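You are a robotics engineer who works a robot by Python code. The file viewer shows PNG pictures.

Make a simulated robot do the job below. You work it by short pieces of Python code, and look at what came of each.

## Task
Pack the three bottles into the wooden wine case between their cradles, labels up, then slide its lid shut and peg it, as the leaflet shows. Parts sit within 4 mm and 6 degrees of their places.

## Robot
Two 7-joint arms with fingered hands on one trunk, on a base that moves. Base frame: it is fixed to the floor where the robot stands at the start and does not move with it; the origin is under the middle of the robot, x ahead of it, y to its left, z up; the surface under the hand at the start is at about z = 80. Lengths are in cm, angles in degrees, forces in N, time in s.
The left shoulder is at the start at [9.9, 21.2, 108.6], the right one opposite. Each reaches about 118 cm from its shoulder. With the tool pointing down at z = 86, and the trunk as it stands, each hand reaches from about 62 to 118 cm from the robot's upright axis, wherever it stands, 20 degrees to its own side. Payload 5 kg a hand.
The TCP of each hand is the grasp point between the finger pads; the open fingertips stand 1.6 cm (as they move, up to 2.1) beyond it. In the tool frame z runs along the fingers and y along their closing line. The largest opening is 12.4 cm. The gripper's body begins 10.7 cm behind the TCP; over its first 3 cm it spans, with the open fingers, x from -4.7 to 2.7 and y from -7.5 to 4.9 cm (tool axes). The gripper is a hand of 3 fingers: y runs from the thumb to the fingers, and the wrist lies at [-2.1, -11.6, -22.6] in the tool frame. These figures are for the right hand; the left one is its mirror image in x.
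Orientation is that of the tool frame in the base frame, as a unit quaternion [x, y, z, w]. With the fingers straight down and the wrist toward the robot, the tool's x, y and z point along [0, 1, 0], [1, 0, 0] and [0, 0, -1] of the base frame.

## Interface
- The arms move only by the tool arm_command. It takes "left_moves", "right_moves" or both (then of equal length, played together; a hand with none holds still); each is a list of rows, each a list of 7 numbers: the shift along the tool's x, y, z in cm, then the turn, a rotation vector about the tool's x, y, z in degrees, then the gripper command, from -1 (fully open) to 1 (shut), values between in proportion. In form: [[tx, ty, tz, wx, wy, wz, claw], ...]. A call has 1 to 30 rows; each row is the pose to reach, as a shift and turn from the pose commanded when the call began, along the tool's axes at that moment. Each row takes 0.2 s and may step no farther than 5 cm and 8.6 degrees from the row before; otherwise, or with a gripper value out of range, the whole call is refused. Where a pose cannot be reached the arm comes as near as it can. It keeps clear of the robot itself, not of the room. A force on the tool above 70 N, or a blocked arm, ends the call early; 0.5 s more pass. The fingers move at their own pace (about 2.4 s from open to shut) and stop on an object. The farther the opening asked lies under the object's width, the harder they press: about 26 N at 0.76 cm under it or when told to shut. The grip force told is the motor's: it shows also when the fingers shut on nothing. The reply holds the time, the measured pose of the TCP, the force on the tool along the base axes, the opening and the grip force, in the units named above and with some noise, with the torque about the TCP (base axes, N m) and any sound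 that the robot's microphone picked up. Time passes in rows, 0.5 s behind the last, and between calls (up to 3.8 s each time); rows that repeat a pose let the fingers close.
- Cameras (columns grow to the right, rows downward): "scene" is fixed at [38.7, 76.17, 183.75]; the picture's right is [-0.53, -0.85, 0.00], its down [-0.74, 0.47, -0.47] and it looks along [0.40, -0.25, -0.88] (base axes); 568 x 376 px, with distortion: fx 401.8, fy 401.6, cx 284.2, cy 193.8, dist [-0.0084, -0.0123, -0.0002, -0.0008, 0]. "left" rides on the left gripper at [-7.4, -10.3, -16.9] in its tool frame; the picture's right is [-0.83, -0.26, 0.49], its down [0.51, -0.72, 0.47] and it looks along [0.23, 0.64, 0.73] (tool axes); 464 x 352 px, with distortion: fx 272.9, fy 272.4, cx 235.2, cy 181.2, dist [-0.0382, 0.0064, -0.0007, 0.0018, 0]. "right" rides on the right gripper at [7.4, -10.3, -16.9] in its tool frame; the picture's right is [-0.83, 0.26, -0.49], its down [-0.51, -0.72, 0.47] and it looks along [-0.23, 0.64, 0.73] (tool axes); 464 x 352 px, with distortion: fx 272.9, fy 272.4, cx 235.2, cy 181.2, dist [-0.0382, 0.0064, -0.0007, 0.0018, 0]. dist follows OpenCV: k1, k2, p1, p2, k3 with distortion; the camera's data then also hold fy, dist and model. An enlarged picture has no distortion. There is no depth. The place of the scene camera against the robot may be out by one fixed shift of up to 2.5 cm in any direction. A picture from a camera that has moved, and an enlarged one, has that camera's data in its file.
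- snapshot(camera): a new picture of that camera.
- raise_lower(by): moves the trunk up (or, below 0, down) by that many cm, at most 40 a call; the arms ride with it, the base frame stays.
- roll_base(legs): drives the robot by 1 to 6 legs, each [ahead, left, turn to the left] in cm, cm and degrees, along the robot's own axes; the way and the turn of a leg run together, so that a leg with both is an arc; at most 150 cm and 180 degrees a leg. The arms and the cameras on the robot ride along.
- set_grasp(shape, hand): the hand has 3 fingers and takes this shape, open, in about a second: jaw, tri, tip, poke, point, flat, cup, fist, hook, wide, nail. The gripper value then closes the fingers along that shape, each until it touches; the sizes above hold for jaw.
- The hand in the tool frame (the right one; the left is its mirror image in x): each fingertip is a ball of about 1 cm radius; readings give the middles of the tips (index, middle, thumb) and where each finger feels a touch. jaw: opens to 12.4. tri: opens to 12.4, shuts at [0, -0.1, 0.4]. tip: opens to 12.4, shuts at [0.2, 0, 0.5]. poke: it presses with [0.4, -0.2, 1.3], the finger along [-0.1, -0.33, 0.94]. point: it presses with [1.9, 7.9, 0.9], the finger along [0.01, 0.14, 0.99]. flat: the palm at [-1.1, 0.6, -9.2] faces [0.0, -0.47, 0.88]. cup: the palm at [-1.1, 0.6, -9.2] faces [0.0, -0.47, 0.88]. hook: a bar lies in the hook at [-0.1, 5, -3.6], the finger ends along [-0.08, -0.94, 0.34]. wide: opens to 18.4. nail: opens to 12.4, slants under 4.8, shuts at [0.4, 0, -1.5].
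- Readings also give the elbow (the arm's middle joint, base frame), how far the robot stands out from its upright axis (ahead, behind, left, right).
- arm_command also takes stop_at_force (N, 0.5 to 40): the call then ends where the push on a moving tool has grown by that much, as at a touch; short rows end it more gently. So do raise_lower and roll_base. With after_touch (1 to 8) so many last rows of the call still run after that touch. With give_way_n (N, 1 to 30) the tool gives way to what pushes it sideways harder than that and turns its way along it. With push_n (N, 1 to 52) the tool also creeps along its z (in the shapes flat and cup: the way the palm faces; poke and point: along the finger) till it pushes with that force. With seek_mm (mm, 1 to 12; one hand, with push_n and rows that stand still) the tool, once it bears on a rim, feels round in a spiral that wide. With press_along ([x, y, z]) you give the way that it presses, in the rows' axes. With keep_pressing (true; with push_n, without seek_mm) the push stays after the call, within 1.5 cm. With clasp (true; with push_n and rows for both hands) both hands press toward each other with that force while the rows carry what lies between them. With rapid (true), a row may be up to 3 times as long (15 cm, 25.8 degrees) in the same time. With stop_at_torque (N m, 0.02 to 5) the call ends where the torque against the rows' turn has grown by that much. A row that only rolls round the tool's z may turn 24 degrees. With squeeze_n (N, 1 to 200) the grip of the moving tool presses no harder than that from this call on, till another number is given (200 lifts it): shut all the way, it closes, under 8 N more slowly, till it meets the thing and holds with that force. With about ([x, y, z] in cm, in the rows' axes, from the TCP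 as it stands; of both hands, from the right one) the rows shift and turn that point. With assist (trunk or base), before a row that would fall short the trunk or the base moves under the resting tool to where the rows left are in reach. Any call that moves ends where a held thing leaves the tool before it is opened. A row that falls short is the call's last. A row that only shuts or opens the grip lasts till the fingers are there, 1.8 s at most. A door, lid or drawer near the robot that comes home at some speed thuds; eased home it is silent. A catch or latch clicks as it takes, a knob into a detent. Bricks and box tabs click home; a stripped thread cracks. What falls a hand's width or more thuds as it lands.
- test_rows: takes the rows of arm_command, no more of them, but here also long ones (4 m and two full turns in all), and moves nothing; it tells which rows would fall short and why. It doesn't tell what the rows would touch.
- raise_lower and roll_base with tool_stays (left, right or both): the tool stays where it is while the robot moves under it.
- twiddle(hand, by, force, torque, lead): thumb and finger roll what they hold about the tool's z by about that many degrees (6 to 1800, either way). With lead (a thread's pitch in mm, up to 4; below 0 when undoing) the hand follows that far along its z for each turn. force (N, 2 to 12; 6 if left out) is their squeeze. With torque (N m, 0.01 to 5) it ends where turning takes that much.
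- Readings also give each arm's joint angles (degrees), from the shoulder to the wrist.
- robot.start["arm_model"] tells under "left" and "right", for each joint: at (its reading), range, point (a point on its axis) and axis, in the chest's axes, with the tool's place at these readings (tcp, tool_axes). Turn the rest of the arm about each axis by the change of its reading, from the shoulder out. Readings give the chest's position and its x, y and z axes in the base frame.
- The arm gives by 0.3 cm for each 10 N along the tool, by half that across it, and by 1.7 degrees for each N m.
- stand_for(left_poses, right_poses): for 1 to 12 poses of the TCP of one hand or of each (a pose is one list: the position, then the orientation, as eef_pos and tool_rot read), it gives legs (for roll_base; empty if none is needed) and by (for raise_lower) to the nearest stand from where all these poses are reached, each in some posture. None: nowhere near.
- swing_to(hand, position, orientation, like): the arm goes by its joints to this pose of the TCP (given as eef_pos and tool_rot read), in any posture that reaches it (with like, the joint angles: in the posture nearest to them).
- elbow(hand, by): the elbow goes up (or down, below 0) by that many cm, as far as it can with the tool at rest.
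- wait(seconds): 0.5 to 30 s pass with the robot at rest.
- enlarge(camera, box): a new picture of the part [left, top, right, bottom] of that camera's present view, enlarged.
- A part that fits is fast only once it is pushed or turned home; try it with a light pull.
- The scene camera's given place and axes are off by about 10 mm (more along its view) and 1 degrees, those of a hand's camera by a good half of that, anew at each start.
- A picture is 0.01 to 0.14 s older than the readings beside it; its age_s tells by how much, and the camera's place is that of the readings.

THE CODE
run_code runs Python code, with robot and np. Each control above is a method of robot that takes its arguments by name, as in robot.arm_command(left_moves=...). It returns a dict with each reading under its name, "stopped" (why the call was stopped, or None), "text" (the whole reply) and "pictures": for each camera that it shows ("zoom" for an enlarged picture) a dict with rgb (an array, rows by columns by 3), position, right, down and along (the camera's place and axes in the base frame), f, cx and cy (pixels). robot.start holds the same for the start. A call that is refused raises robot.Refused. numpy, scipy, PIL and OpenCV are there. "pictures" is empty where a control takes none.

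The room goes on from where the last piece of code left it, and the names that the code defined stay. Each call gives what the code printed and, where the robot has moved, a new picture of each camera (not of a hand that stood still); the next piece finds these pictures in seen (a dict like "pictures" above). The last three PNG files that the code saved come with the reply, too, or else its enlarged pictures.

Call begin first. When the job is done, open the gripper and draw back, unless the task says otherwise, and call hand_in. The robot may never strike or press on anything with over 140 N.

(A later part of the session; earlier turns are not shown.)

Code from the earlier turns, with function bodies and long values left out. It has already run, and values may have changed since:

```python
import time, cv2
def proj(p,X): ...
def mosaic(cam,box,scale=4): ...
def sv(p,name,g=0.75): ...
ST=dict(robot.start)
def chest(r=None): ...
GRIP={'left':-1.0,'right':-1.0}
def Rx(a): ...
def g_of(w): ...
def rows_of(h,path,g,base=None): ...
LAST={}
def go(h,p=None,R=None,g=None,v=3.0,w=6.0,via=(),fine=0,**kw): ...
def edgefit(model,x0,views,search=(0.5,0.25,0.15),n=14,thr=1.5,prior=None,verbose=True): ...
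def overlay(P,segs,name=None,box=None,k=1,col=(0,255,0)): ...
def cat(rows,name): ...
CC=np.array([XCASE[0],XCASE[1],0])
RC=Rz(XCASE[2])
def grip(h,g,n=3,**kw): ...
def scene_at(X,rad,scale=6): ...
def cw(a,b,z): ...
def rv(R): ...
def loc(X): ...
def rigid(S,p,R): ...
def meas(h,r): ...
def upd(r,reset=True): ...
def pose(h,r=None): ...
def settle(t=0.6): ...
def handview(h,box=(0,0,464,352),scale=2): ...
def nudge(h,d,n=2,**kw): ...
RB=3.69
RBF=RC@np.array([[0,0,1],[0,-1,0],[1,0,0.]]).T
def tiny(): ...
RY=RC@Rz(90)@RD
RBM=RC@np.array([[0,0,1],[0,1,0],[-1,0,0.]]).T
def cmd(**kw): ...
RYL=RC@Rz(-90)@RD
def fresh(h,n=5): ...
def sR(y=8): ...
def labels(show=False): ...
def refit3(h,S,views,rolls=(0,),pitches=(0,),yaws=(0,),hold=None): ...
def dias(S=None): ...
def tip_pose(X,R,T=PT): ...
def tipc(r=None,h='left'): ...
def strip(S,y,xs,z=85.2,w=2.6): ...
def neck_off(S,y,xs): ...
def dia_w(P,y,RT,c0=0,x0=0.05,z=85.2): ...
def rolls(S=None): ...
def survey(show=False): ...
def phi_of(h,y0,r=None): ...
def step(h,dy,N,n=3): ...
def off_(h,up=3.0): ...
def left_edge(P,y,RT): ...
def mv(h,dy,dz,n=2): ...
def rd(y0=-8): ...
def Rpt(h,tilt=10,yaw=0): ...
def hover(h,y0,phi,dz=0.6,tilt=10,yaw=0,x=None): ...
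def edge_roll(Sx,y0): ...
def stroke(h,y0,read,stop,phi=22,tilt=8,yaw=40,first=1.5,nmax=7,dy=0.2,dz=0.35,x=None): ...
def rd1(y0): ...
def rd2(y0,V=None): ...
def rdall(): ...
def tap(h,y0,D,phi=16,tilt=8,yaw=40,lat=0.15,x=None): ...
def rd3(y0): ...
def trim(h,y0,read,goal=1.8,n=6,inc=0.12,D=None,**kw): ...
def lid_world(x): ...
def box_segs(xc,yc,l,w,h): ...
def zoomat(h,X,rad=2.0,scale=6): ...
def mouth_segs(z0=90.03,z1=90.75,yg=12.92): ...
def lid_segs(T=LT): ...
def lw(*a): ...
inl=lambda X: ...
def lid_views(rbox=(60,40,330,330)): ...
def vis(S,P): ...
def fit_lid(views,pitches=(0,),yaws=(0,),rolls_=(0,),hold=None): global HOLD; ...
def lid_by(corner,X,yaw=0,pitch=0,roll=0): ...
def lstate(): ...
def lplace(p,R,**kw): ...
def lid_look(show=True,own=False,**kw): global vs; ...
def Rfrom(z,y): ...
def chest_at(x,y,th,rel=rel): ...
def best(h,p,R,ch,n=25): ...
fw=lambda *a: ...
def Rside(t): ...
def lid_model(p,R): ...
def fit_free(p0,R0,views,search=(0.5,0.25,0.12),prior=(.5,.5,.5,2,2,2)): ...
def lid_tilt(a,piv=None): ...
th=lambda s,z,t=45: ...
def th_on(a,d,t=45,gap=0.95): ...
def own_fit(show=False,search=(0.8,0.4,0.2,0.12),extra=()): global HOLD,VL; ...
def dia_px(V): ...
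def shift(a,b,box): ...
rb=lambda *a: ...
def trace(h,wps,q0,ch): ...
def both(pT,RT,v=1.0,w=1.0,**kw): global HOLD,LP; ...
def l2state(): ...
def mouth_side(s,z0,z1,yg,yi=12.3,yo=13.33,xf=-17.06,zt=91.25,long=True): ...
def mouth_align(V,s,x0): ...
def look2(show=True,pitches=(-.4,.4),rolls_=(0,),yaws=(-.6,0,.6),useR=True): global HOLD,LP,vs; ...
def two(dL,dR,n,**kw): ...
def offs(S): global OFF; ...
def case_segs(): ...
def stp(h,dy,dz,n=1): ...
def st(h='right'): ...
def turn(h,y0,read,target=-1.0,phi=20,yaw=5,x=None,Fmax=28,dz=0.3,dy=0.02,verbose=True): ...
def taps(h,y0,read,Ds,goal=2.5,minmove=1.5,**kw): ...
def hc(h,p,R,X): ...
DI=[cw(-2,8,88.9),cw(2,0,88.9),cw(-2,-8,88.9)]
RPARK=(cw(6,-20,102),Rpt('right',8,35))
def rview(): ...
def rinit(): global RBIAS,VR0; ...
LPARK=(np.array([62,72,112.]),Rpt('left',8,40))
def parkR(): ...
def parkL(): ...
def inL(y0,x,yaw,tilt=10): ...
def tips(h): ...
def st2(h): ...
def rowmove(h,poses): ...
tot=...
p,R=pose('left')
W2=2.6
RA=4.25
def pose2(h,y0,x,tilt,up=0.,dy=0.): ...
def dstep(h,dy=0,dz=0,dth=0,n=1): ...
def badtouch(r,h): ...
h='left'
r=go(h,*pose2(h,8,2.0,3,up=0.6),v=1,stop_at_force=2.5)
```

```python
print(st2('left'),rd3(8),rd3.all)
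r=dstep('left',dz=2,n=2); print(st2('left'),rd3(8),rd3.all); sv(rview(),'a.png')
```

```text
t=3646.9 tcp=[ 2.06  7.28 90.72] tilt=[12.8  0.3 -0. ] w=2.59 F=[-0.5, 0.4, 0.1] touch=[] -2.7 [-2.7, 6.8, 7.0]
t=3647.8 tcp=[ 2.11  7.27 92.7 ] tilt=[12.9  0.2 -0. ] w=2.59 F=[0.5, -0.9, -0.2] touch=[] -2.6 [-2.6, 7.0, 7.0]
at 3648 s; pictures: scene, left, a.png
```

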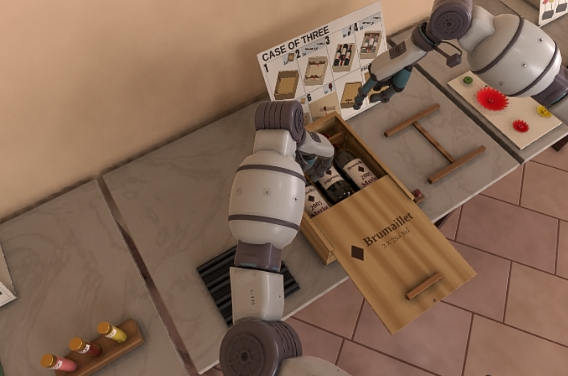

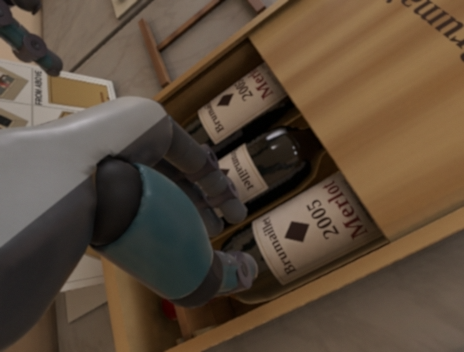

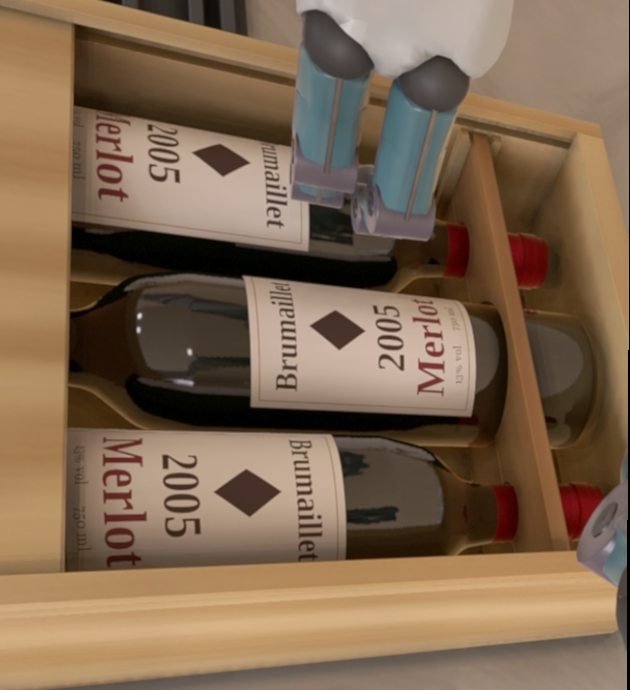

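```python
p,R=pose('left'); r=go('left',*LPARK,via=[(p+[0,0,8],R)]); print(r['stopped'])
p,R=pose('right'); r=go('right',p+[-4,0,4]); upd(robot.set_grasp(shape='jaw',hand='right')); GRIP['right']=-1
S0=survey(); A0=dict(zip((8,0,-8),[t[0] for t in rolls(S0)]))
def unwrap(P,y0,xr,ar):
    xs=np.arange(*xr,0.03); a=np.radians(np.arange(ar[0],ar[1]+.01,0.25)); A,X=np.meshgrid(a,xs)
    W=CC+np.stack([X,y0-RB*np.sin(A),85.2+RB*np.cos(A)],-1)@RC.T
    uv=proj(P,W.reshape(-1,3)).reshape(*A.shape,2).astype(np.float32); return cv2.remap(P['rgb'],uv[...,0],uv[...,1],cv2.INTER_LINEAR)[...,1].astype(np.float32)
TPL={}
def tpl_init(y0,xr,P=None,a=None):
    P=P or scene_at(cw(np.mean(xr),y0,89),5,6); TPL[y0]=(xr,unwrap(P,y0,(xr[0]+.15,xr[1]-.15),(-45,0)),rd1(y0) if a is None else a)
def rdt(y0,P=None):
    xr,T,a0=TPL[y0]; P=P or scene_at(cw(np.mean(xr),y0,89),5,6); U=unwrap(P,y0,xr,(-65,20)); m=cv2.matchTemplate(U,T,cv2.TM_CCOEFF_NORMED)
    i,j=np.unravel_index(m.argmax(),m.shape); rdt.q=round(float(m.max()),2); return round(a0+j*.25-20,1) if m.max()>0.6 else np.nan
tpl_init(0,(3.6,7.2)); print(rdt(0),rdt.q)
h='right'
trace(h,[pose(h),pose2(h,0,-2.5,1,up=8),pose2(h,0,-2.5,1,up=-1.3),pose2(h,0,-2.5,12,up=-1.3)],ST['right_joint angles'],chest())
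r=go(h,*pose2(h,0,-2.5,1,up=8),g=g_of(W2)); r=grip(h,g_of(W2),4); print(ST['right_fingertips'])
r=go(h,*pose2(h,0,-2.5,1,up=0.7),v=1,stop_at_force=2.5); print(r['stopped'],st2(h),tips(h)); t0=ST['time_s']; print(rdt(0),rdt.q)
sv(scene_at(cw(0,0,91),10,6),'a.png')
```

```text
None
case step [-0.    0.08  0.05] now [80.98 35.61  0.  ] 0.87
necks [0.1  0.09] t 3655.4 L,M,R roll(+right), x: [(-2.8, -0.06, 7535), (7.0, 0.02, 7596), (7.2, 0.04, 7629)]
Traceback (most recent call last):
  File "code364", line 14, in <module>
    tpl_init(0,(3.6,7.2)); print(rdt(0),rdt.q)
    ~~~~~~~~^^^^^^^^^^^^^
  File "code364", line 10, in tpl_init
    P=P or scene_at(cw(np.mean(xr),y0,89),5,6); TPL[y0]=(xr,unwrap(P,y0,(xr[0]+.15,xr[1]-.15),(-45,0)),rd1(y0) if a is None else a)
           ~~~~~~~~^^^^^^^^^^^^^^^^^^^^^^^^^^^
  File "code17", line 7, in scene_at
    uv=proj(cor(S0['scene'],'scene'),X)[0]; r=rad*402/np.linalg.norm(np.array(X)-SCP)
                ~~^^^^^^^^^
KeyError: 'scene'
at 3656 s; pictures: scene, right, left, a.png
```

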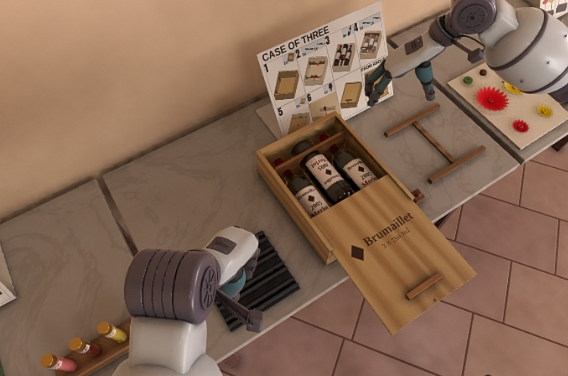

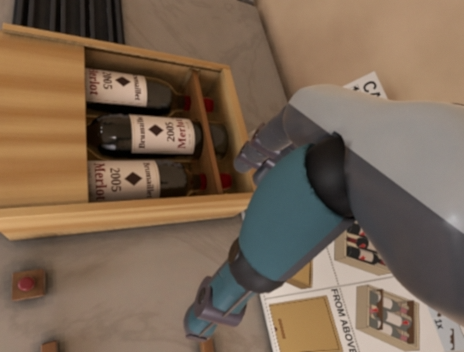

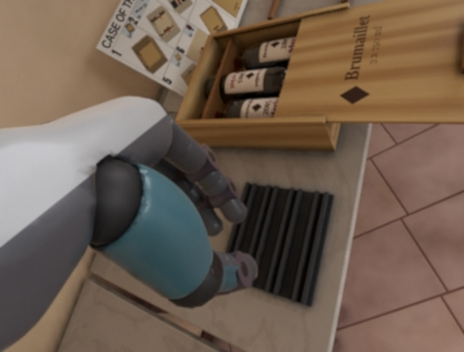

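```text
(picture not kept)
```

```python
S0=robot.start['pictures']
import types
used={}
for k,v in list(globals().items()):
    if isinstance(v,types.FunctionType):
        for n in('A0','TPL','st','stp','turn','two','hc','DI','tips','RA','W2','unwrap','S0','taps','tot'):
            if n in v.__code__.co_names: used.setdefault(n,[]).append(k)
print(used)
tpl_init(0,(3.6,7.2)); print(rdt(0),rdt.q)
h='right'
trace(h,[pose(h),pose2(h,0,-2.5,1,up=8),pose2(h,0,-2.5,1,up=-1.3),pose2(h,0,-2.5,12,up=-1.3)],ST['right_joint angles'],chest())
r=go(h,*pose2(h,0,-2.5,1,up=8),g=g_of(W2)); r=grip(h,g_of(W2),4); print(ST['right_fingertips'])
r=go(h,*pose2(h,0,-2.5,1,up=0.7),v=1,stop_at_force=2.5); print(r['stopped'],st2(h),tips(h)); t0=ST['time_s']; print(rdt(0),rdt.q)
sv(scene_at(cw(0,0,91),10,6),'a.png')
```

```text
{'S0': ['scene_at'], 'A0': ['trk'], 'st': ['turn'], 'stp': ['turn'], 'RA': ['pose2', 'dstep'], 'TPL': ['tpl_init', 'rdt'], 'unwrap': ['tpl_init', 'rdt']}
7.0 1.0
True [ 98.  24. -55.  85.  89. -83. -38.] {}
True [ 92.  24. -57.  84.  86. -78. -42.] {'case': (9.7, 'fore')}
True [ 96.  21. -63.  82.  80. -84. -37.] {}
[[0.75, 2.24, 0.52], [-1.59, 2.26, 0.46], [0.02, -2.41, 0.39]]
None t=3662.9 tcp=[-2.37  0.04 90.3 ] tilt=[-1.   0.1  0. ] w=2.57 F=[-0.2, -0.6, 0.6] touch=[] [[-3.13, 2.27, 89.74], [-0.79, 2.29, 89.8], [-2.39, -2.38, 89.96]]
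7.0 0.64
at 3663 s; pictures: scene, right, a.png
```

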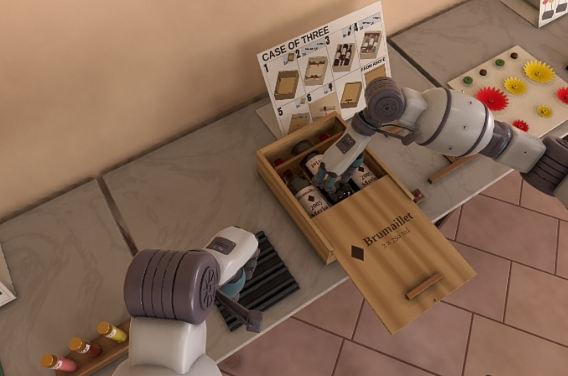

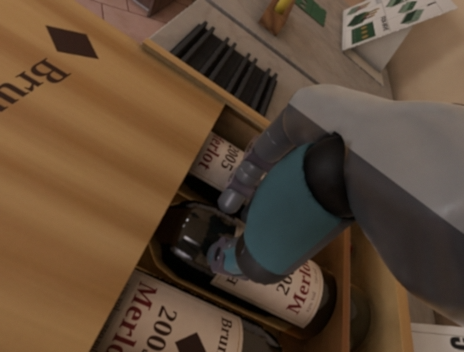

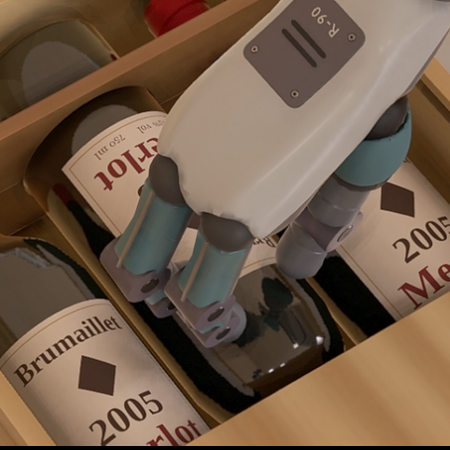

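```python
LCAM=(cw(14,25,103),Rpt('left',8,35)); print(hc('left',*LCAM,DI))
trace('left',[pose('left'),LCAM],ST['left_joint angles'],chest())
r=go('left',*LCAM); print(r['stopped']); fresh('left',3)
LBOX=(234,0,464,230)
def lview():
    V=mosaic('left',list(LBOX),3); V.update({k:VL0[k] for k in('position','right','down','along')}); V['mask']=False; V['hand']='left'; return V
def camfix(V,search=(0.2,0.1),pr=.1):
    return edgefit(lambda x: rigid(case_segs(),CC+x[:3],RC),np.zeros(3),[V],search=search,n=40,prior=[pr]*3,verbose=False)
def rdl(y0):
    V=lview(); d=camfix(V); V['position']=V['position']-d; o=[]
    for y in(8,0,-8):
        a,x,n=dia_w(V,y,RBF if y else RBM,0); o.append(round(float(a+LBIAS[y]),1) if 6300<n<8600 else np.nan)
    rdl.all=o; rdl.d=d.round(2); return o[(8,0,-8).index(y0)]
def linit(ref):
    global VL0,LBIAS
    VL0=handview('left',LBOX,3); LBIAS={8:0,0:0,-8:0}; VL0['position']=VL0['position']-camfix(lview(),(0.5,0.25,0.1),.3)
    rdl(0); print(rdl.all,ref); LBIAS={y:(ref[k]-rdl.all[k] if np.isfinite(rdl.all[k]) else 0) for k,y in enumerate((8,0,-8))}
linit([-2.8,7.0,7.2])
cat([[overlay(VL0,list(rigid(case_segs(),CC,RC)))]],'a.png')
```

```text
(array([[451., 126.],
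       [408.,  72.],
       [447.,  15.]]), array([  3.4,  27.2, 121.2]))
True [107.  33. -51.  58.  80. -86. -35.] {}
None
[nan, 3.5, nan] [-2.8, 7.0, 7.2]
at 3669 s; pictures: scene, left, a.png
```

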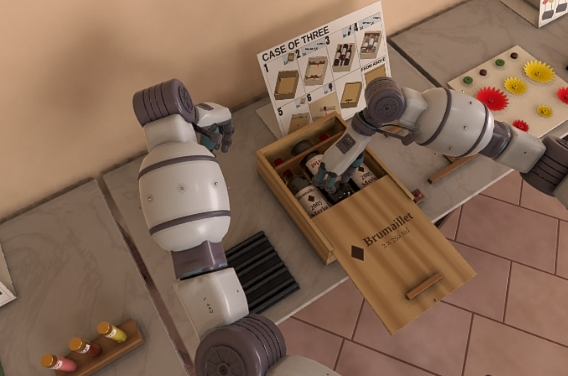

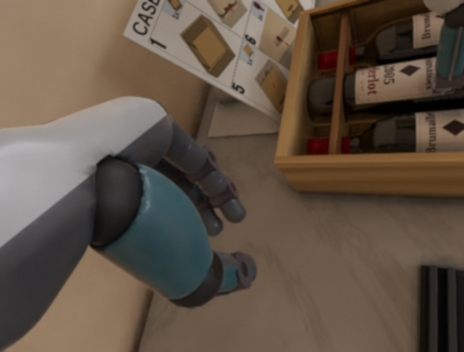

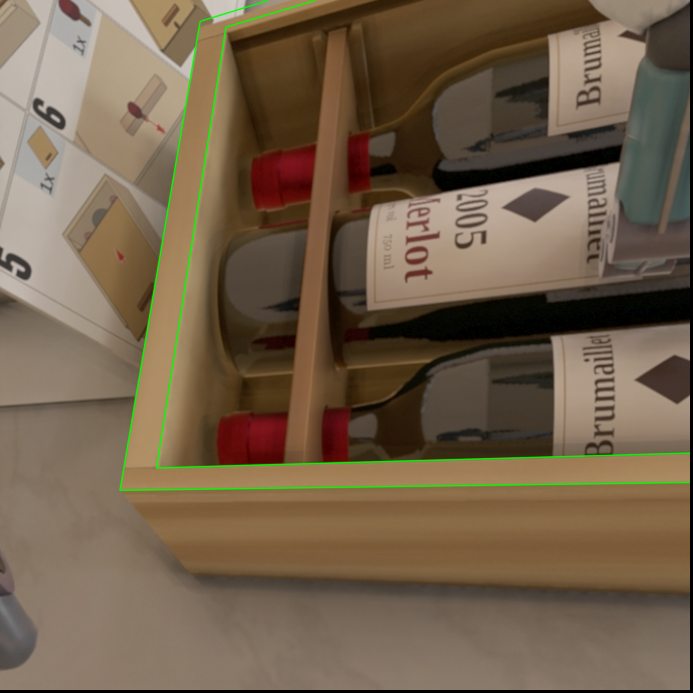

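```python
def turn2(h,y0,x,read,sg,target,th1,t0=1,depth=1.3,gain=0.85,nmax=3,show=True):
    """sg: +1 raises the reading. Hand must hover at pose2(h,y0,x,t0,up=.7)"""
    s=1 if h=='left' else -1; T=ST['time_s']
    P2=lambda th,up: pose2(h,y0,x,t0+s*sg*th,up=up)
    base=pose(h); off=[0]
    def send(path):
        nonlocal base
        r=cmd(**{h+'_moves':rows_of(h,path,GRIP[h],base=base)}); base=path[-1]; return r
    th=th1; r=send([P2(0,-0.4),P2(th*0.2,-depth),P2(th,-depth)]); 
    for i in range(nmax+1):
        if r['stopped']: print('STOP',r['stopped']); break
        a=read(); print(' th',round(th,1),'a',a,st2(h) if show else '')
        e=sg*(target-a)
        if not np.isfinite(a) or badtouch(r,h) or r[h+'_force'][2]>30 or e<0.4 or th>13.5: break
        d=min(e/gain,5,14-th); th+=d
        if (e<1.6 and i>0) or i==nmax-1: break
        r=send([P2(th,-depth)])
    if r['stopped']: r=nudge(h,[0,0,2.5])
    else: r=send([P2(th,-depth),P2(th,-0.2),P2(th,1.5)])
    fresh(h,1); p,R=pose(h); print(' contact ~',round(ST['time_s']-T-1.1,1),'s; th',round(th,1))
    r=go(h,np.r_[p[:2],93.5],R); return read()
fresh('right',2); r=go('right',*pose2('right',0,-2.5,1,up=0.7),fine=1); fresh('right',1)
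print(rdl(0))
a=turn2('right',0,-2.5,lambda:rdl(0),-1,-1.7,6.5); print(a,rdl.d,[rd1(y) for y in(8,-8)]); tiny()
```

```text
6.9
 th 6.5 a 2.0 t=3672.2 tcp=[-2.57  0.85 89.18] tilt=[-6.7 -1.1  0.2] w=2.67 F=[-0.2, 2.7, 17.6] touch=[None, [-1.5, 1.6, 1.3], [-0.6, -2.9, 1.6]]
 th 10.9 a 3.0 t=3673.2 tcp=[-2.59  1.08 89.15] tilt=[-11.3  -1.    0.4] w=2.82 F=[1.8, 4.2, 19.8] touch=[[1.2, 2.1, 1.5], [-1.5, 1.6, 1.2], [-0.3, -2.8, 1.5]]
 th 14.0 a 2.8 t=3674.0 tcp=[-2.58  1.28 89.07] tilt=[-14.6  -1.1  -0. ] w=2.61 F=[0.4, 4.2, 18.0] touch=[[1.0, 1.9, 1.4], [-1.5, 1.6, 1.2], [-0.3, -2.6, 1.5]]
 contact ~ 3.7 s; th 14.0
3.2 [-0.   -0.04  0.03] [-1.8, 11.7]
at 3677 s; pictures: scene, right, a.png
```

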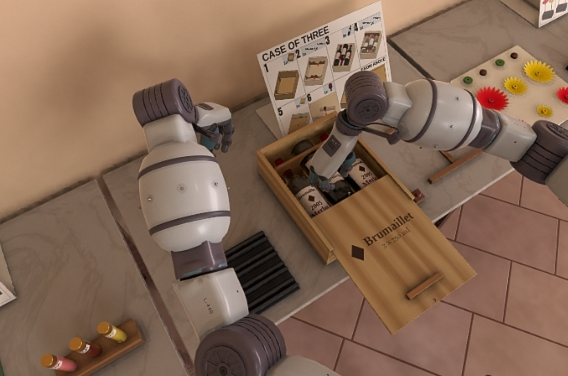

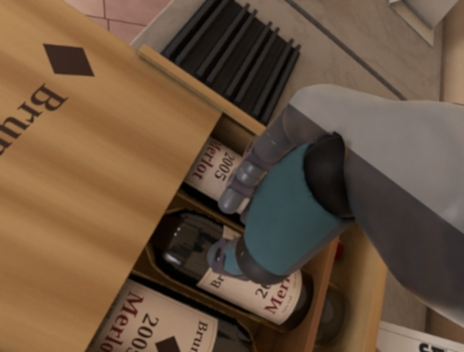

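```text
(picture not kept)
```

```python
V=lview()
r=go('right',*pose2('right',-8,2.0,3,up=6)); print(r['stopped']); print(rdl(0),rdl.all,[rd1(y) for y in(8,0,-8)])
cat([[V['rgb'],scene_at(cw(0,0,89),12,6)['rgb']]],'a.png')
```

```text
None
3.3 [nan, 3.3, nan] [-1.9, 4.9, 11.7]
at 3678 s; pictures: scene, right, a.png
```

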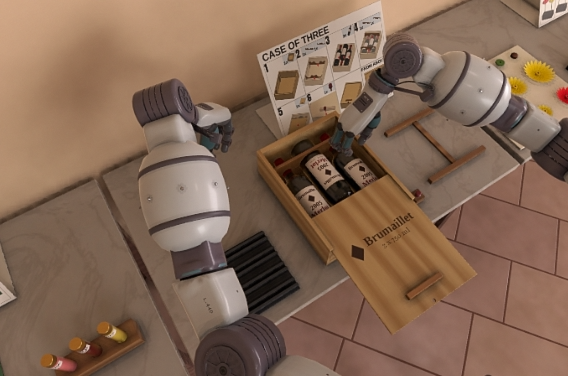

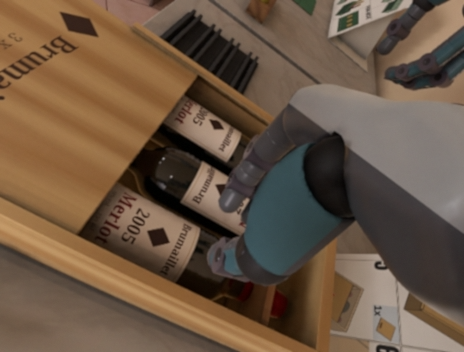

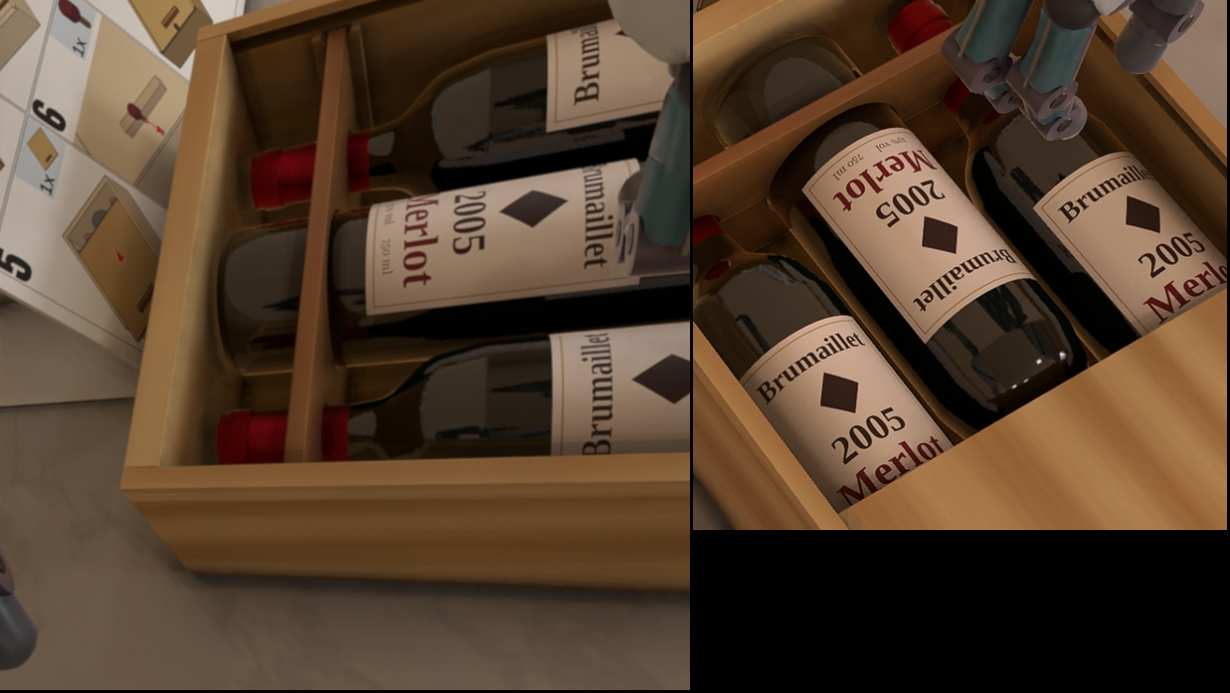

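```python
p,R=pose('right'); r=go('right',cw(2,-20,104),via=[(p+[0,0,4],R)]); S=survey(); S=survey(); cat([[overlay(S,list(rigid(case_segs(),CC,RC)))]],'a.png')
```

```text
case step [-0.   -0.08  0.  ] now [80.98 35.54  0.  ] 0.87
necks [0.04 0.03] t 3681.3 L,M,R roll(+right), x: [(-4.0, -0.07, 7581), (2.7, 0.03, 7688), (9.3, 0.03, 7721)]
case step [ 0.    0.   -0.01] now [80.98 35.54  0.  ] 0.86
necks [0.03 0.03] t 3681.3 L,M,R roll(+right), x: [(-4.1, -0.07, 7596), (2.6, 0.03, 7669), (9.3, 0.03, 7716)]
at 3681 s; pictures: scene, right, a.png
```

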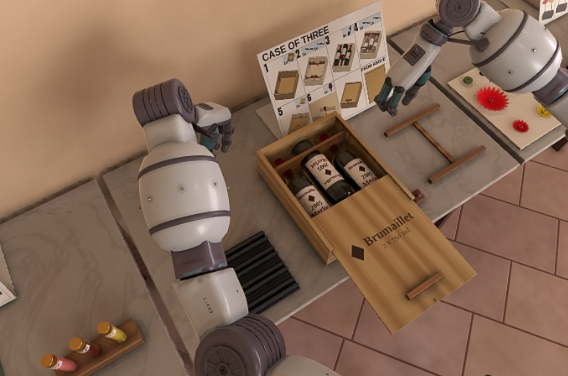

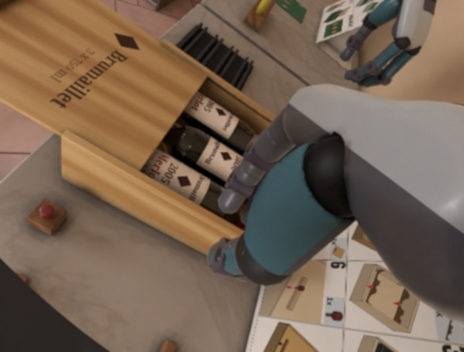

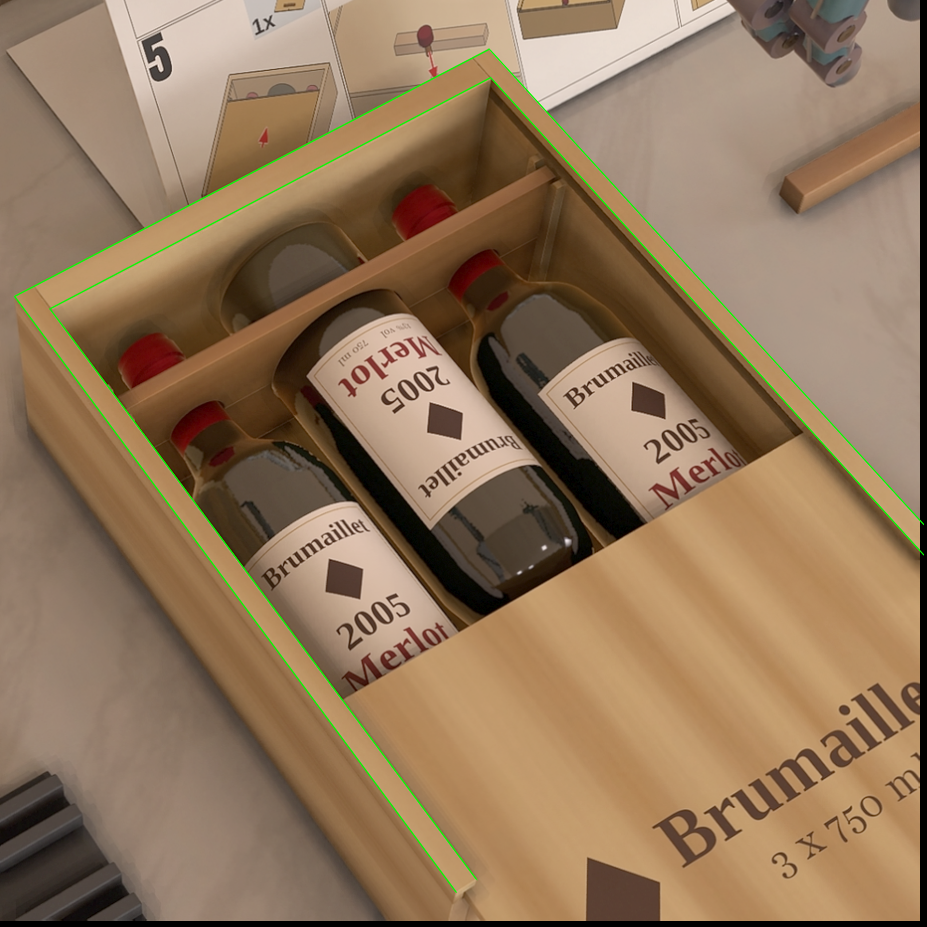

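```python
r=go('left',*LPARK); print(r['stopped'])
def rds(y0):
    P=scene_at(cw(2,0,89),14,6); f=neck_off(P,8,np.arange(9.0,9.8,.04))-0.08; a,x,n=dia_w(P,y0,RBF if y0 else RBM,0); rds.i=(round(float(f),2),n); rds.P=P
    return round(float(a+np.degrees(f/3.69)),1) if 6800<n<8300 else np.nan
h='right'
r=go(h,*pose2(h,-8,2.0,2,up=7)); r=go(h,*pose2(h,-8,2.0,2,up=0.8),v=1,stop_at_force=2.5); print(r['stopped'],st2(h),tips(h),rds(-8),rds.i)
sv(rds.P,'a.png')
```

```text
None
None t=3690.6 tcp=[ 1.97 -8.18 90.26] tilt=[-1.9 -0.   0.2] w=2.66 F=[-0.4, 0.0, -0.3] touch=[] [[1.21, -5.92, 89.71], [3.42, -6.04, 89.75], [1.94, -10.6, 90.04]] 9.1 (-0.05, 7719)
at 3691 s; pictures: scene, right, left, a.png
```

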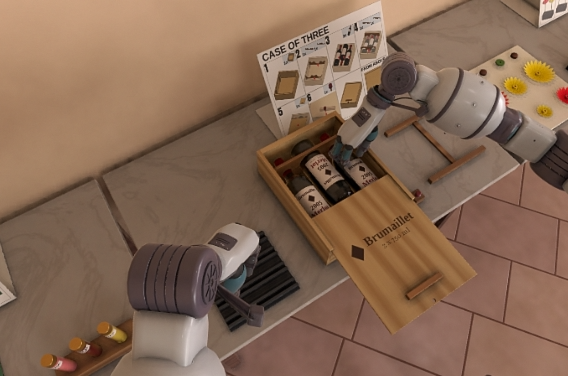

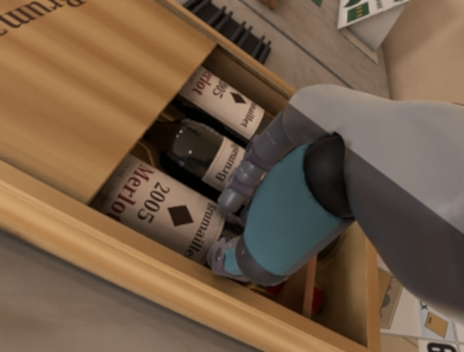

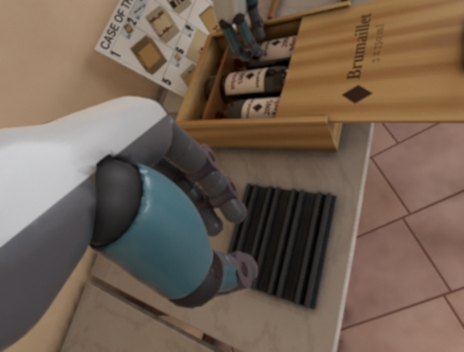

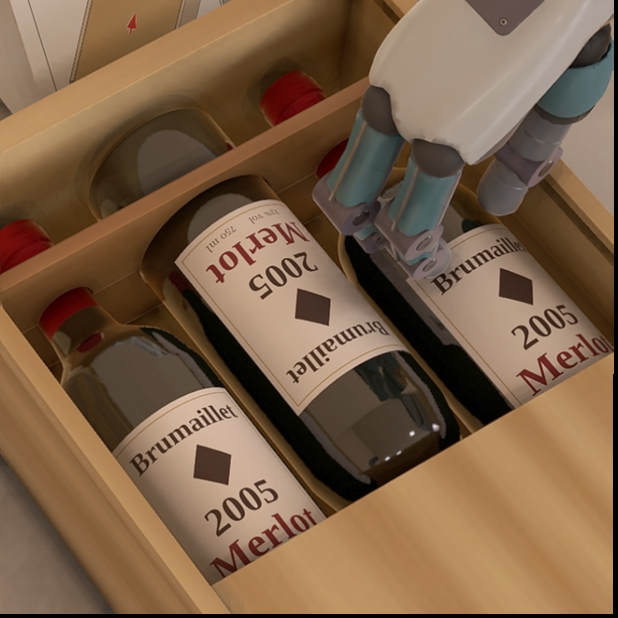

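```python
def rdall(y0):
    P=scene_at(cw(2,0,89),14,6); f=neck_off(P,8,np.arange(9.0,9.8,.04))-0.08; o=[]
    for y in(8,0,-8):
        a,x,n=dia_w(P,y,RBF if y else RBM,0); o.append(round(float(a+np.degrees(f/3.69)),1) if 6800<n<8300 else np.nan)
    print('   all',o,'f',round(float(f),2)); rds.P=P; return o[(8,0,-8).index(y0)]
fresh('right',2); r=go('right',*pose2('right',-8,2.0,2,up=0.7),fine=1); fresh('right',1)
a=turn2('right',-8,2.0,lambda:rdall(-8),-1,-1.7,8.5,t0=2,depth=1.4); sv(rds.P,'a.png')
```

```text
all [-4.6, nan, 8.8] f -0.05
 th 8.5 a 8.8 t=3694.8 tcp=[ 1.85 -7.12 88.68] tilt=[-10.1  -0.2   0.3] w=3.03 F=[0.5, 2.1, 13.5] touch=[[1.2, 2.2, 1.5], [-1.4, 2.1, 1.5], [-0.6, -2.5, 1.3]]
   all [-4.7, nan, 8.9] f -0.04
 th 13.5 a 8.9 t=3695.6 tcp=[ 1.97 -6.75 88.85] tilt=[-14.5  -0.4  -0.2] w=2.68 F=[-2.0, -2.0, 17.6] touch=[None, [-1.5, 4.6, -0.1], [0.0, -1.9, 0.9]]
 contact ~ 2.6 s; th 13.5
   all [-4.8, 5.8, 8.8] f -0.05
at 3699 s; pictures: scene, right, a.png
```

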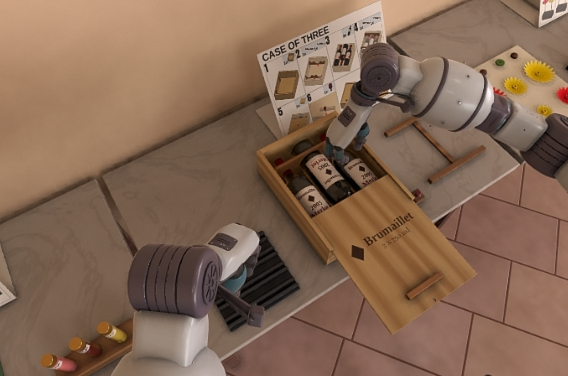

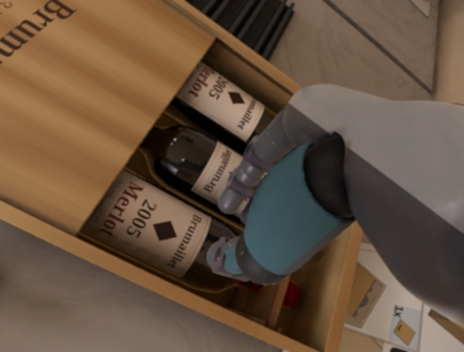

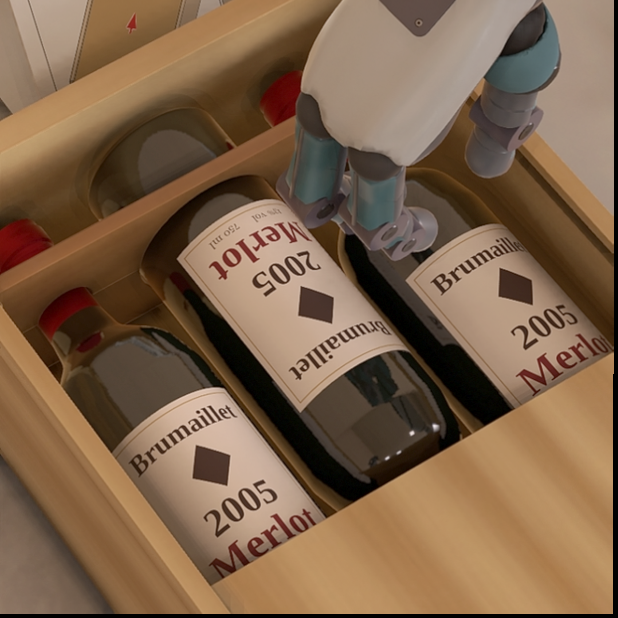

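```python
p,R=pose('right'); r=go('right',cw(0,-10,104),Rpt('right',8,20),via=[(p+[0,0,6],R)]); upd(robot.set_grasp(shape='point',hand='right')); GRIP['right']=-1
def rdA(ys=(8,0,-8)):
    P=scene_at(cw(2,0,89),14,6); f=neck_off(P,8,np.arange(9.0,9.8,.04))-0.08
    if np.isfinite(f) and abs(f-rdA.f)<0.12: rdA.f=f
    o=[]
    for y in(8,0,-8):
        a,x,n=dia_w(P,y,RBF if y else RBM,0); o.append(round(float(a+np.degrees(rdA.f/3.69)),1) if 7100<n<8100 else np.nan)
    rdA.P=P; return o
rdA.f=-0.05
def qtap(h,y0,D,phi=18,tilt=9,yaw=40,x=None,lat=0.15):
    sg=1 if h=='right' else -1
    hover(h,y0,phi,dz=0.5,tilt=tilt,yaw=yaw,x=x); fresh(h,2); hover(h,y0,phi,dz=0.5,tilt=tilt,yaw=yaw,x=x)
    p,R=pose(h); pts=[(0,-0.3),(lat,-0.5-D),(0,0),(0,0.6)]
    r=cmd(**{h+'_moves':[list(map(float,R.T@(RC@[0,sg*a,b])))+[0,0,0,-1] for a,b in pts]}); assert not r['stopped'],r['stopped']
    return r
hover('right',0,18,dz=0.5,tilt=9,yaw=5,x=-3.6); print(rdA())
for D in(1.3,1.55,1.8):
    qtap('right',0,D,yaw=5,x=-3.6); o=[rdA()]
    for k in range(2): settle(1.0); o.append(rdA())
    print(D,ST['time_s'],o,round(rdA.f,2))
    if o[-1][1]<3: break
sv(rdA.P,'a.png')
```

```text
[-4.8, 5.8, nan]
1.3 3711.2 [[-4.9, 5.7, nan], [-4.9, 5.7, nan], [-4.9, 5.7, nan]] -0.05
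1.55 3717.4 [[-5.0, 5.4, nan], [-5.0, 5.4, nan], [-5.0, 5.4, nan]] -0.05
1.8 3723.6 [[-5.7, 4.0, nan], [-5.7, 4.0, nan], [-5.7, 4.1, nan]] -0.06
at 3724 s; pictures: scene, right, a.png
```

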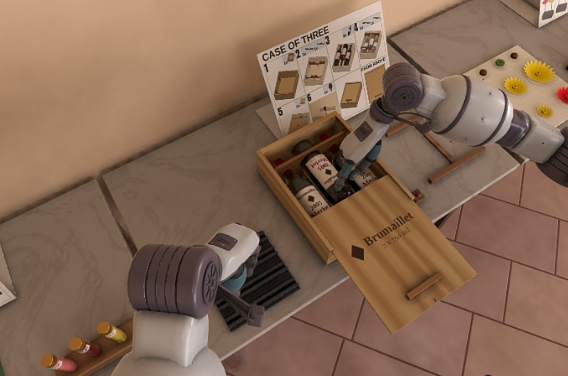

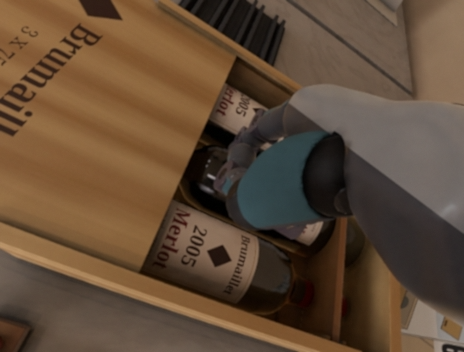

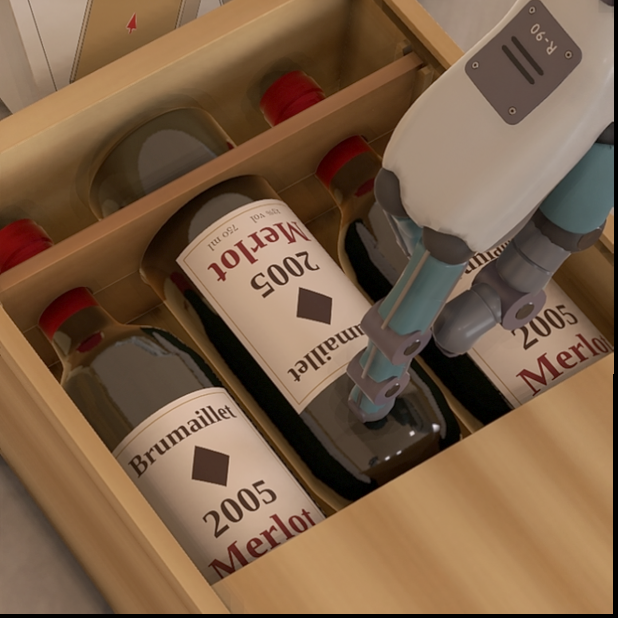

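```python
rd3.all=''
def ltaps(h,y0,Ds,minmove=1.5,**kw):
    k=(8,0,-8).index(y0); a0=rdA()[k] if False else None
    hover(h,y0,16,dz=0.5,**kw); a0=rdA()[k]
    for D in Ds:
        tap(h,y0,D,lat=0.15,**kw); o=rdA(); print(ST['time_s'],'D',D,o)
        if abs(o[k]-a0)>minmove and abs(o[k])<6.5: break
        a0=o[k]
ltaps('right',-8,[2.0,2.07,2.14,2.2,2.27],tilt=10,yaw=40); sv(rdA.P,'a.png')
```

```text
3731.8 D 2.0 [-5.9, 4.2, 7.6]
3736.6 D 2.07 [-6.5, 4.5, 3.7]
at 3737 s; pictures: scene, right, a.png
```

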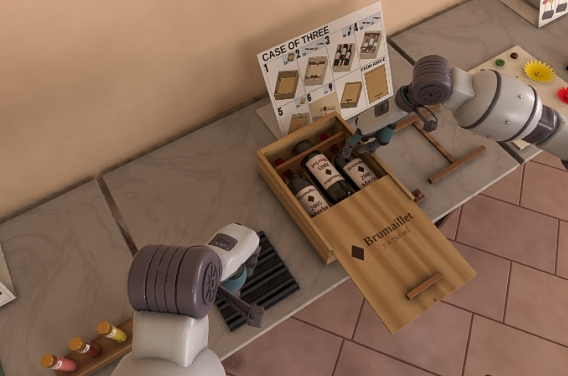

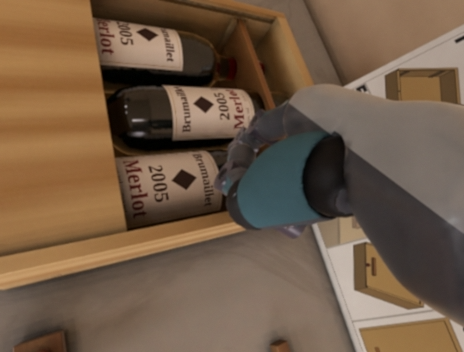

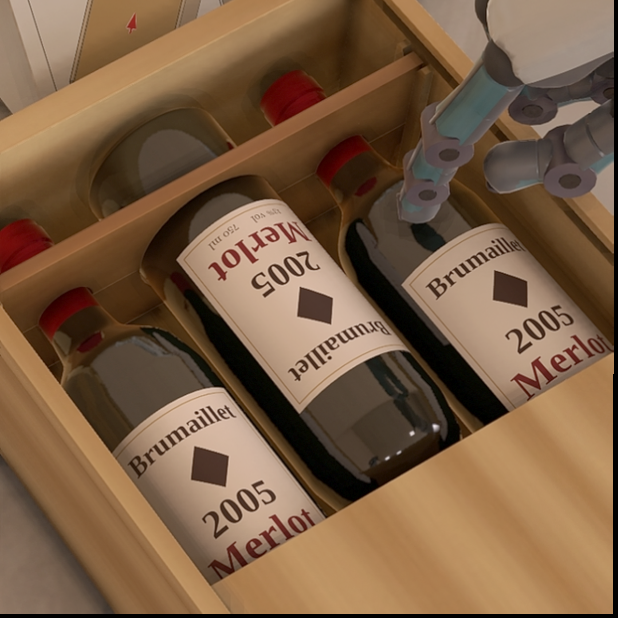

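```python
upd(robot.set_grasp(shape='point',hand='left')); GRIP['left']=-1
p,R=pose('right'); r=go('right',*RPARK,via=[(p+[0,0,7],R)]); fresh('right',3); S=survey(); rinit()
inL(8,3.5,40)
def qtaps(h,y0,read,Ds,goal,**kw):
    sg=1 if h=='right' else -1; a0=read()
    for D in Ds:
        qtap(h,y0,D,**kw); a=read(); print(ST['time_s'],'D',D,a0,'->',a,read.__dict__.get('all',rd3.all))
        if not sg*a>goal or abs(a-a0)>1.0: break
        a0=a
    return a
qtaps('left',8,lambda:rd3(8),[1.6,1.8,1.95,2.1,2.25],2.8,tilt=10); tiny()
```

```text
case step [-0.  0. -0.] now [80.98 35.54  0.  ] 0.86
necks [0.02 0.01] t 3742.3 L,M,R roll(+right), x: [(-6.5, -0.08, 7611), (4.6, 0.04, 7704), (4.0, 0.05, 7714)]
[ 0.05 -0.05  0.05] [-6.5, 4.9, 4.4] [-6.3, 4.7, 3.9]
{8: 0.20000000000000018, 0: -0.20000000000000018, -8: -0.5000000000000004}
3751.7 D 1.6 -6.2 -> -6.2 [-6.2, 4.9, 4.3]
3756.1 D 1.8 -6.2 -> -6.0 [-6.0, 5.1, 4.7]
3760.2 D 1.95 -6.0 -> -4.7 [-4.7, 5.6, 5.5]
at 3760 s; pictures: scene, right, left, a.png
```

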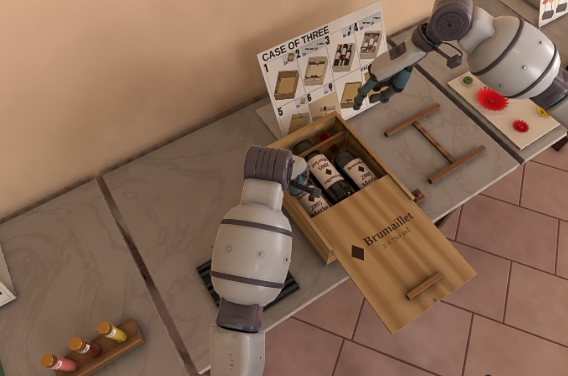

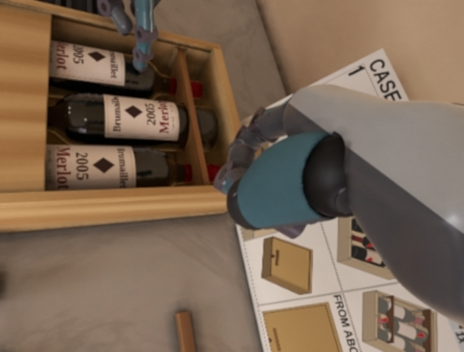

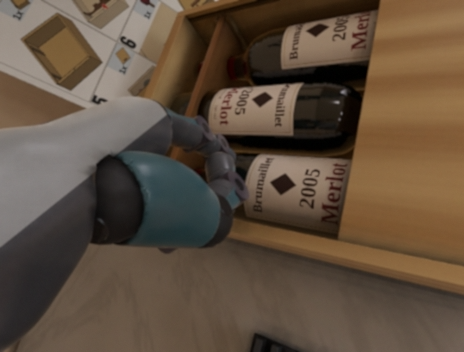

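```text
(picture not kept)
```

```python
qtaps('left',8,lambda:rd3(8),[2.05],2.8,tilt=10); tiny()
```

```text
3765.0 D 2.05 -4.6 -> -2.4 [-2.4, 5.9, 5.8]
at 3765 s; pictures: scene, a.png
```

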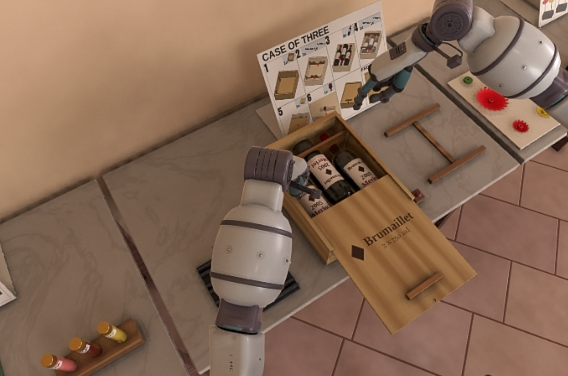

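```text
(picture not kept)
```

```python
parkL(); rd3.all=''
def q1(h,y0,D):
    kw=dict(yaw=5,x=-3.6) if y0==0 and h=='right' else dict(yaw=20,x=-3.6,tilt=10) if y0==0 else dict(tilt=10)
    qtap(h,y0,D,**kw)
    if h=='left': parkL()
    o=rdA(); print(ST['time_s'],h,y0,D,o); return o
o=q1('right',-8,1.9)
o=q1('right',0,2.1); tiny()
```

```text
3775.8 right -8 1.9 [-2.5, 6.1, 5.6]
3782.0 right 0 2.1 [-2.5, 5.7, nan]
at 3782 s; pictures: scene, right, left, a.png
```

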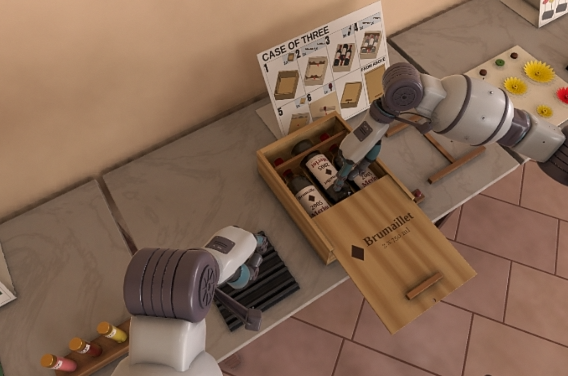

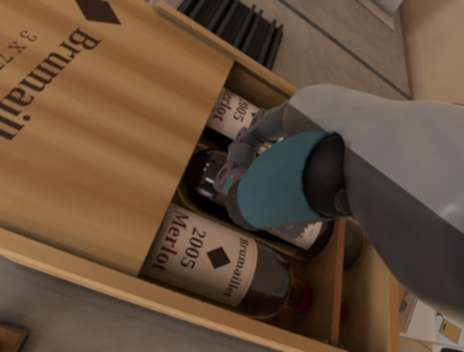

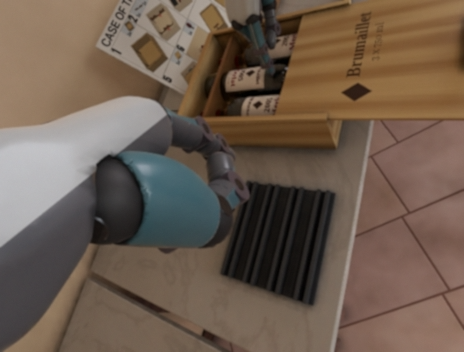

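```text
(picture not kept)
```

```python
def until(h,y0,D,goal,n=6,inc=0.12):
    k=(8,0,-8).index(y0); sg=1 if h=='right' else -1; a0=None
    for i in range(n):
        o=q1(h,y0,round(D,2)); a=o[k]
        if not sg*a>goal: break
        if sg*a<3.6: D-=0.35
        elif sg*a<4.8: D-=0.1
        else: D+=inc
    return o
until('right',0,2.2,2.6); tiny()
```

```text
3786.8 right 0 2.2 [-2.5, 2.8, nan]
3791.5 right 0 1.85 [-2.6, 2.4, nan]
at 3791 s; pictures: scene, a.png
```

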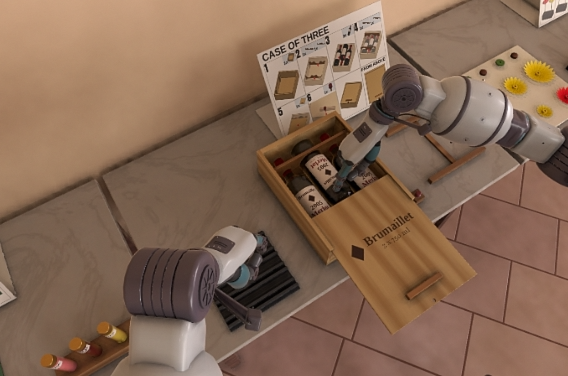

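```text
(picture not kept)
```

```python
until('right',-8,2.0,2.6); tiny()
```

```text
3798.6 right -8 2.0 [-2.7, 2.7, 3.8]
3802.4 right -8 1.9 [-3.0, 2.8, 0.8]
at 3802 s; pictures: scene, right, a.png
```

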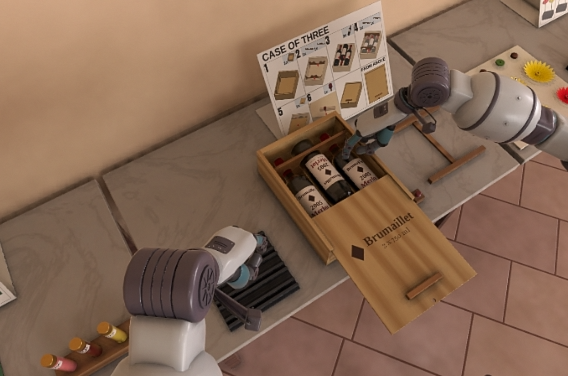

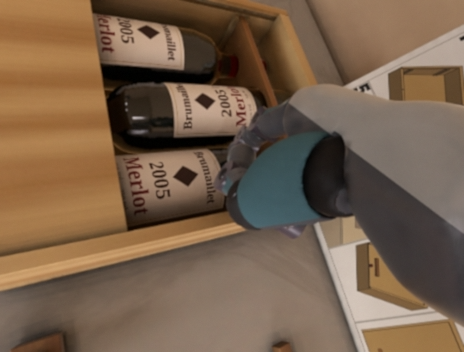

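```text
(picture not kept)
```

```python
for D in(1.9,2.0):
    o=q1('right',0,D)
    if o[1]<2.0: break
p,R=pose('right'); r=go('right',*RPARK,via=[(p+[0,0,7],R)]); print(rdA())
inL(8,3.5,40); o=q1('left',8,1.75); tiny()
```

```text
3809.1 right 0 1.9 [-3.1, -2.3, nan]
[-3.1, -2.3, 0.8]
3826.3 left 8 1.75 [-2.1, -2.2, 1.0]
at 3826 s; pictures: scene, right, left, a.png
```

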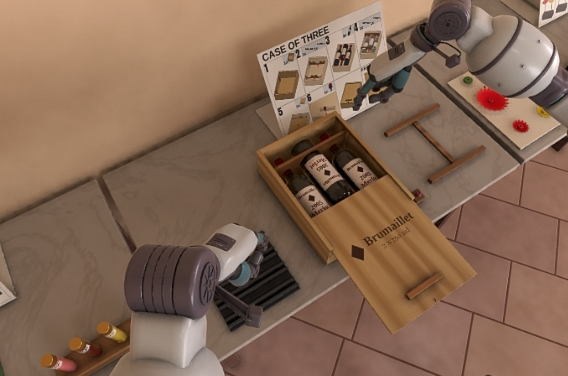

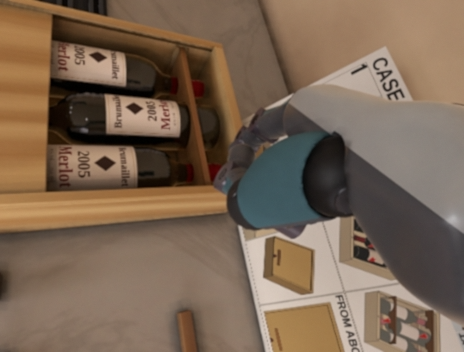

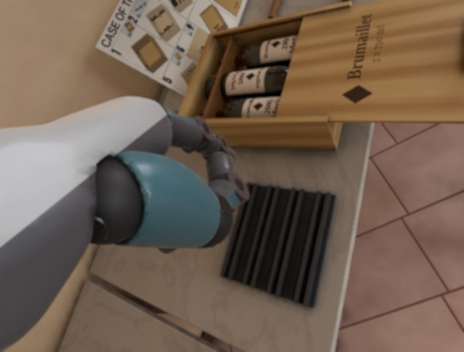

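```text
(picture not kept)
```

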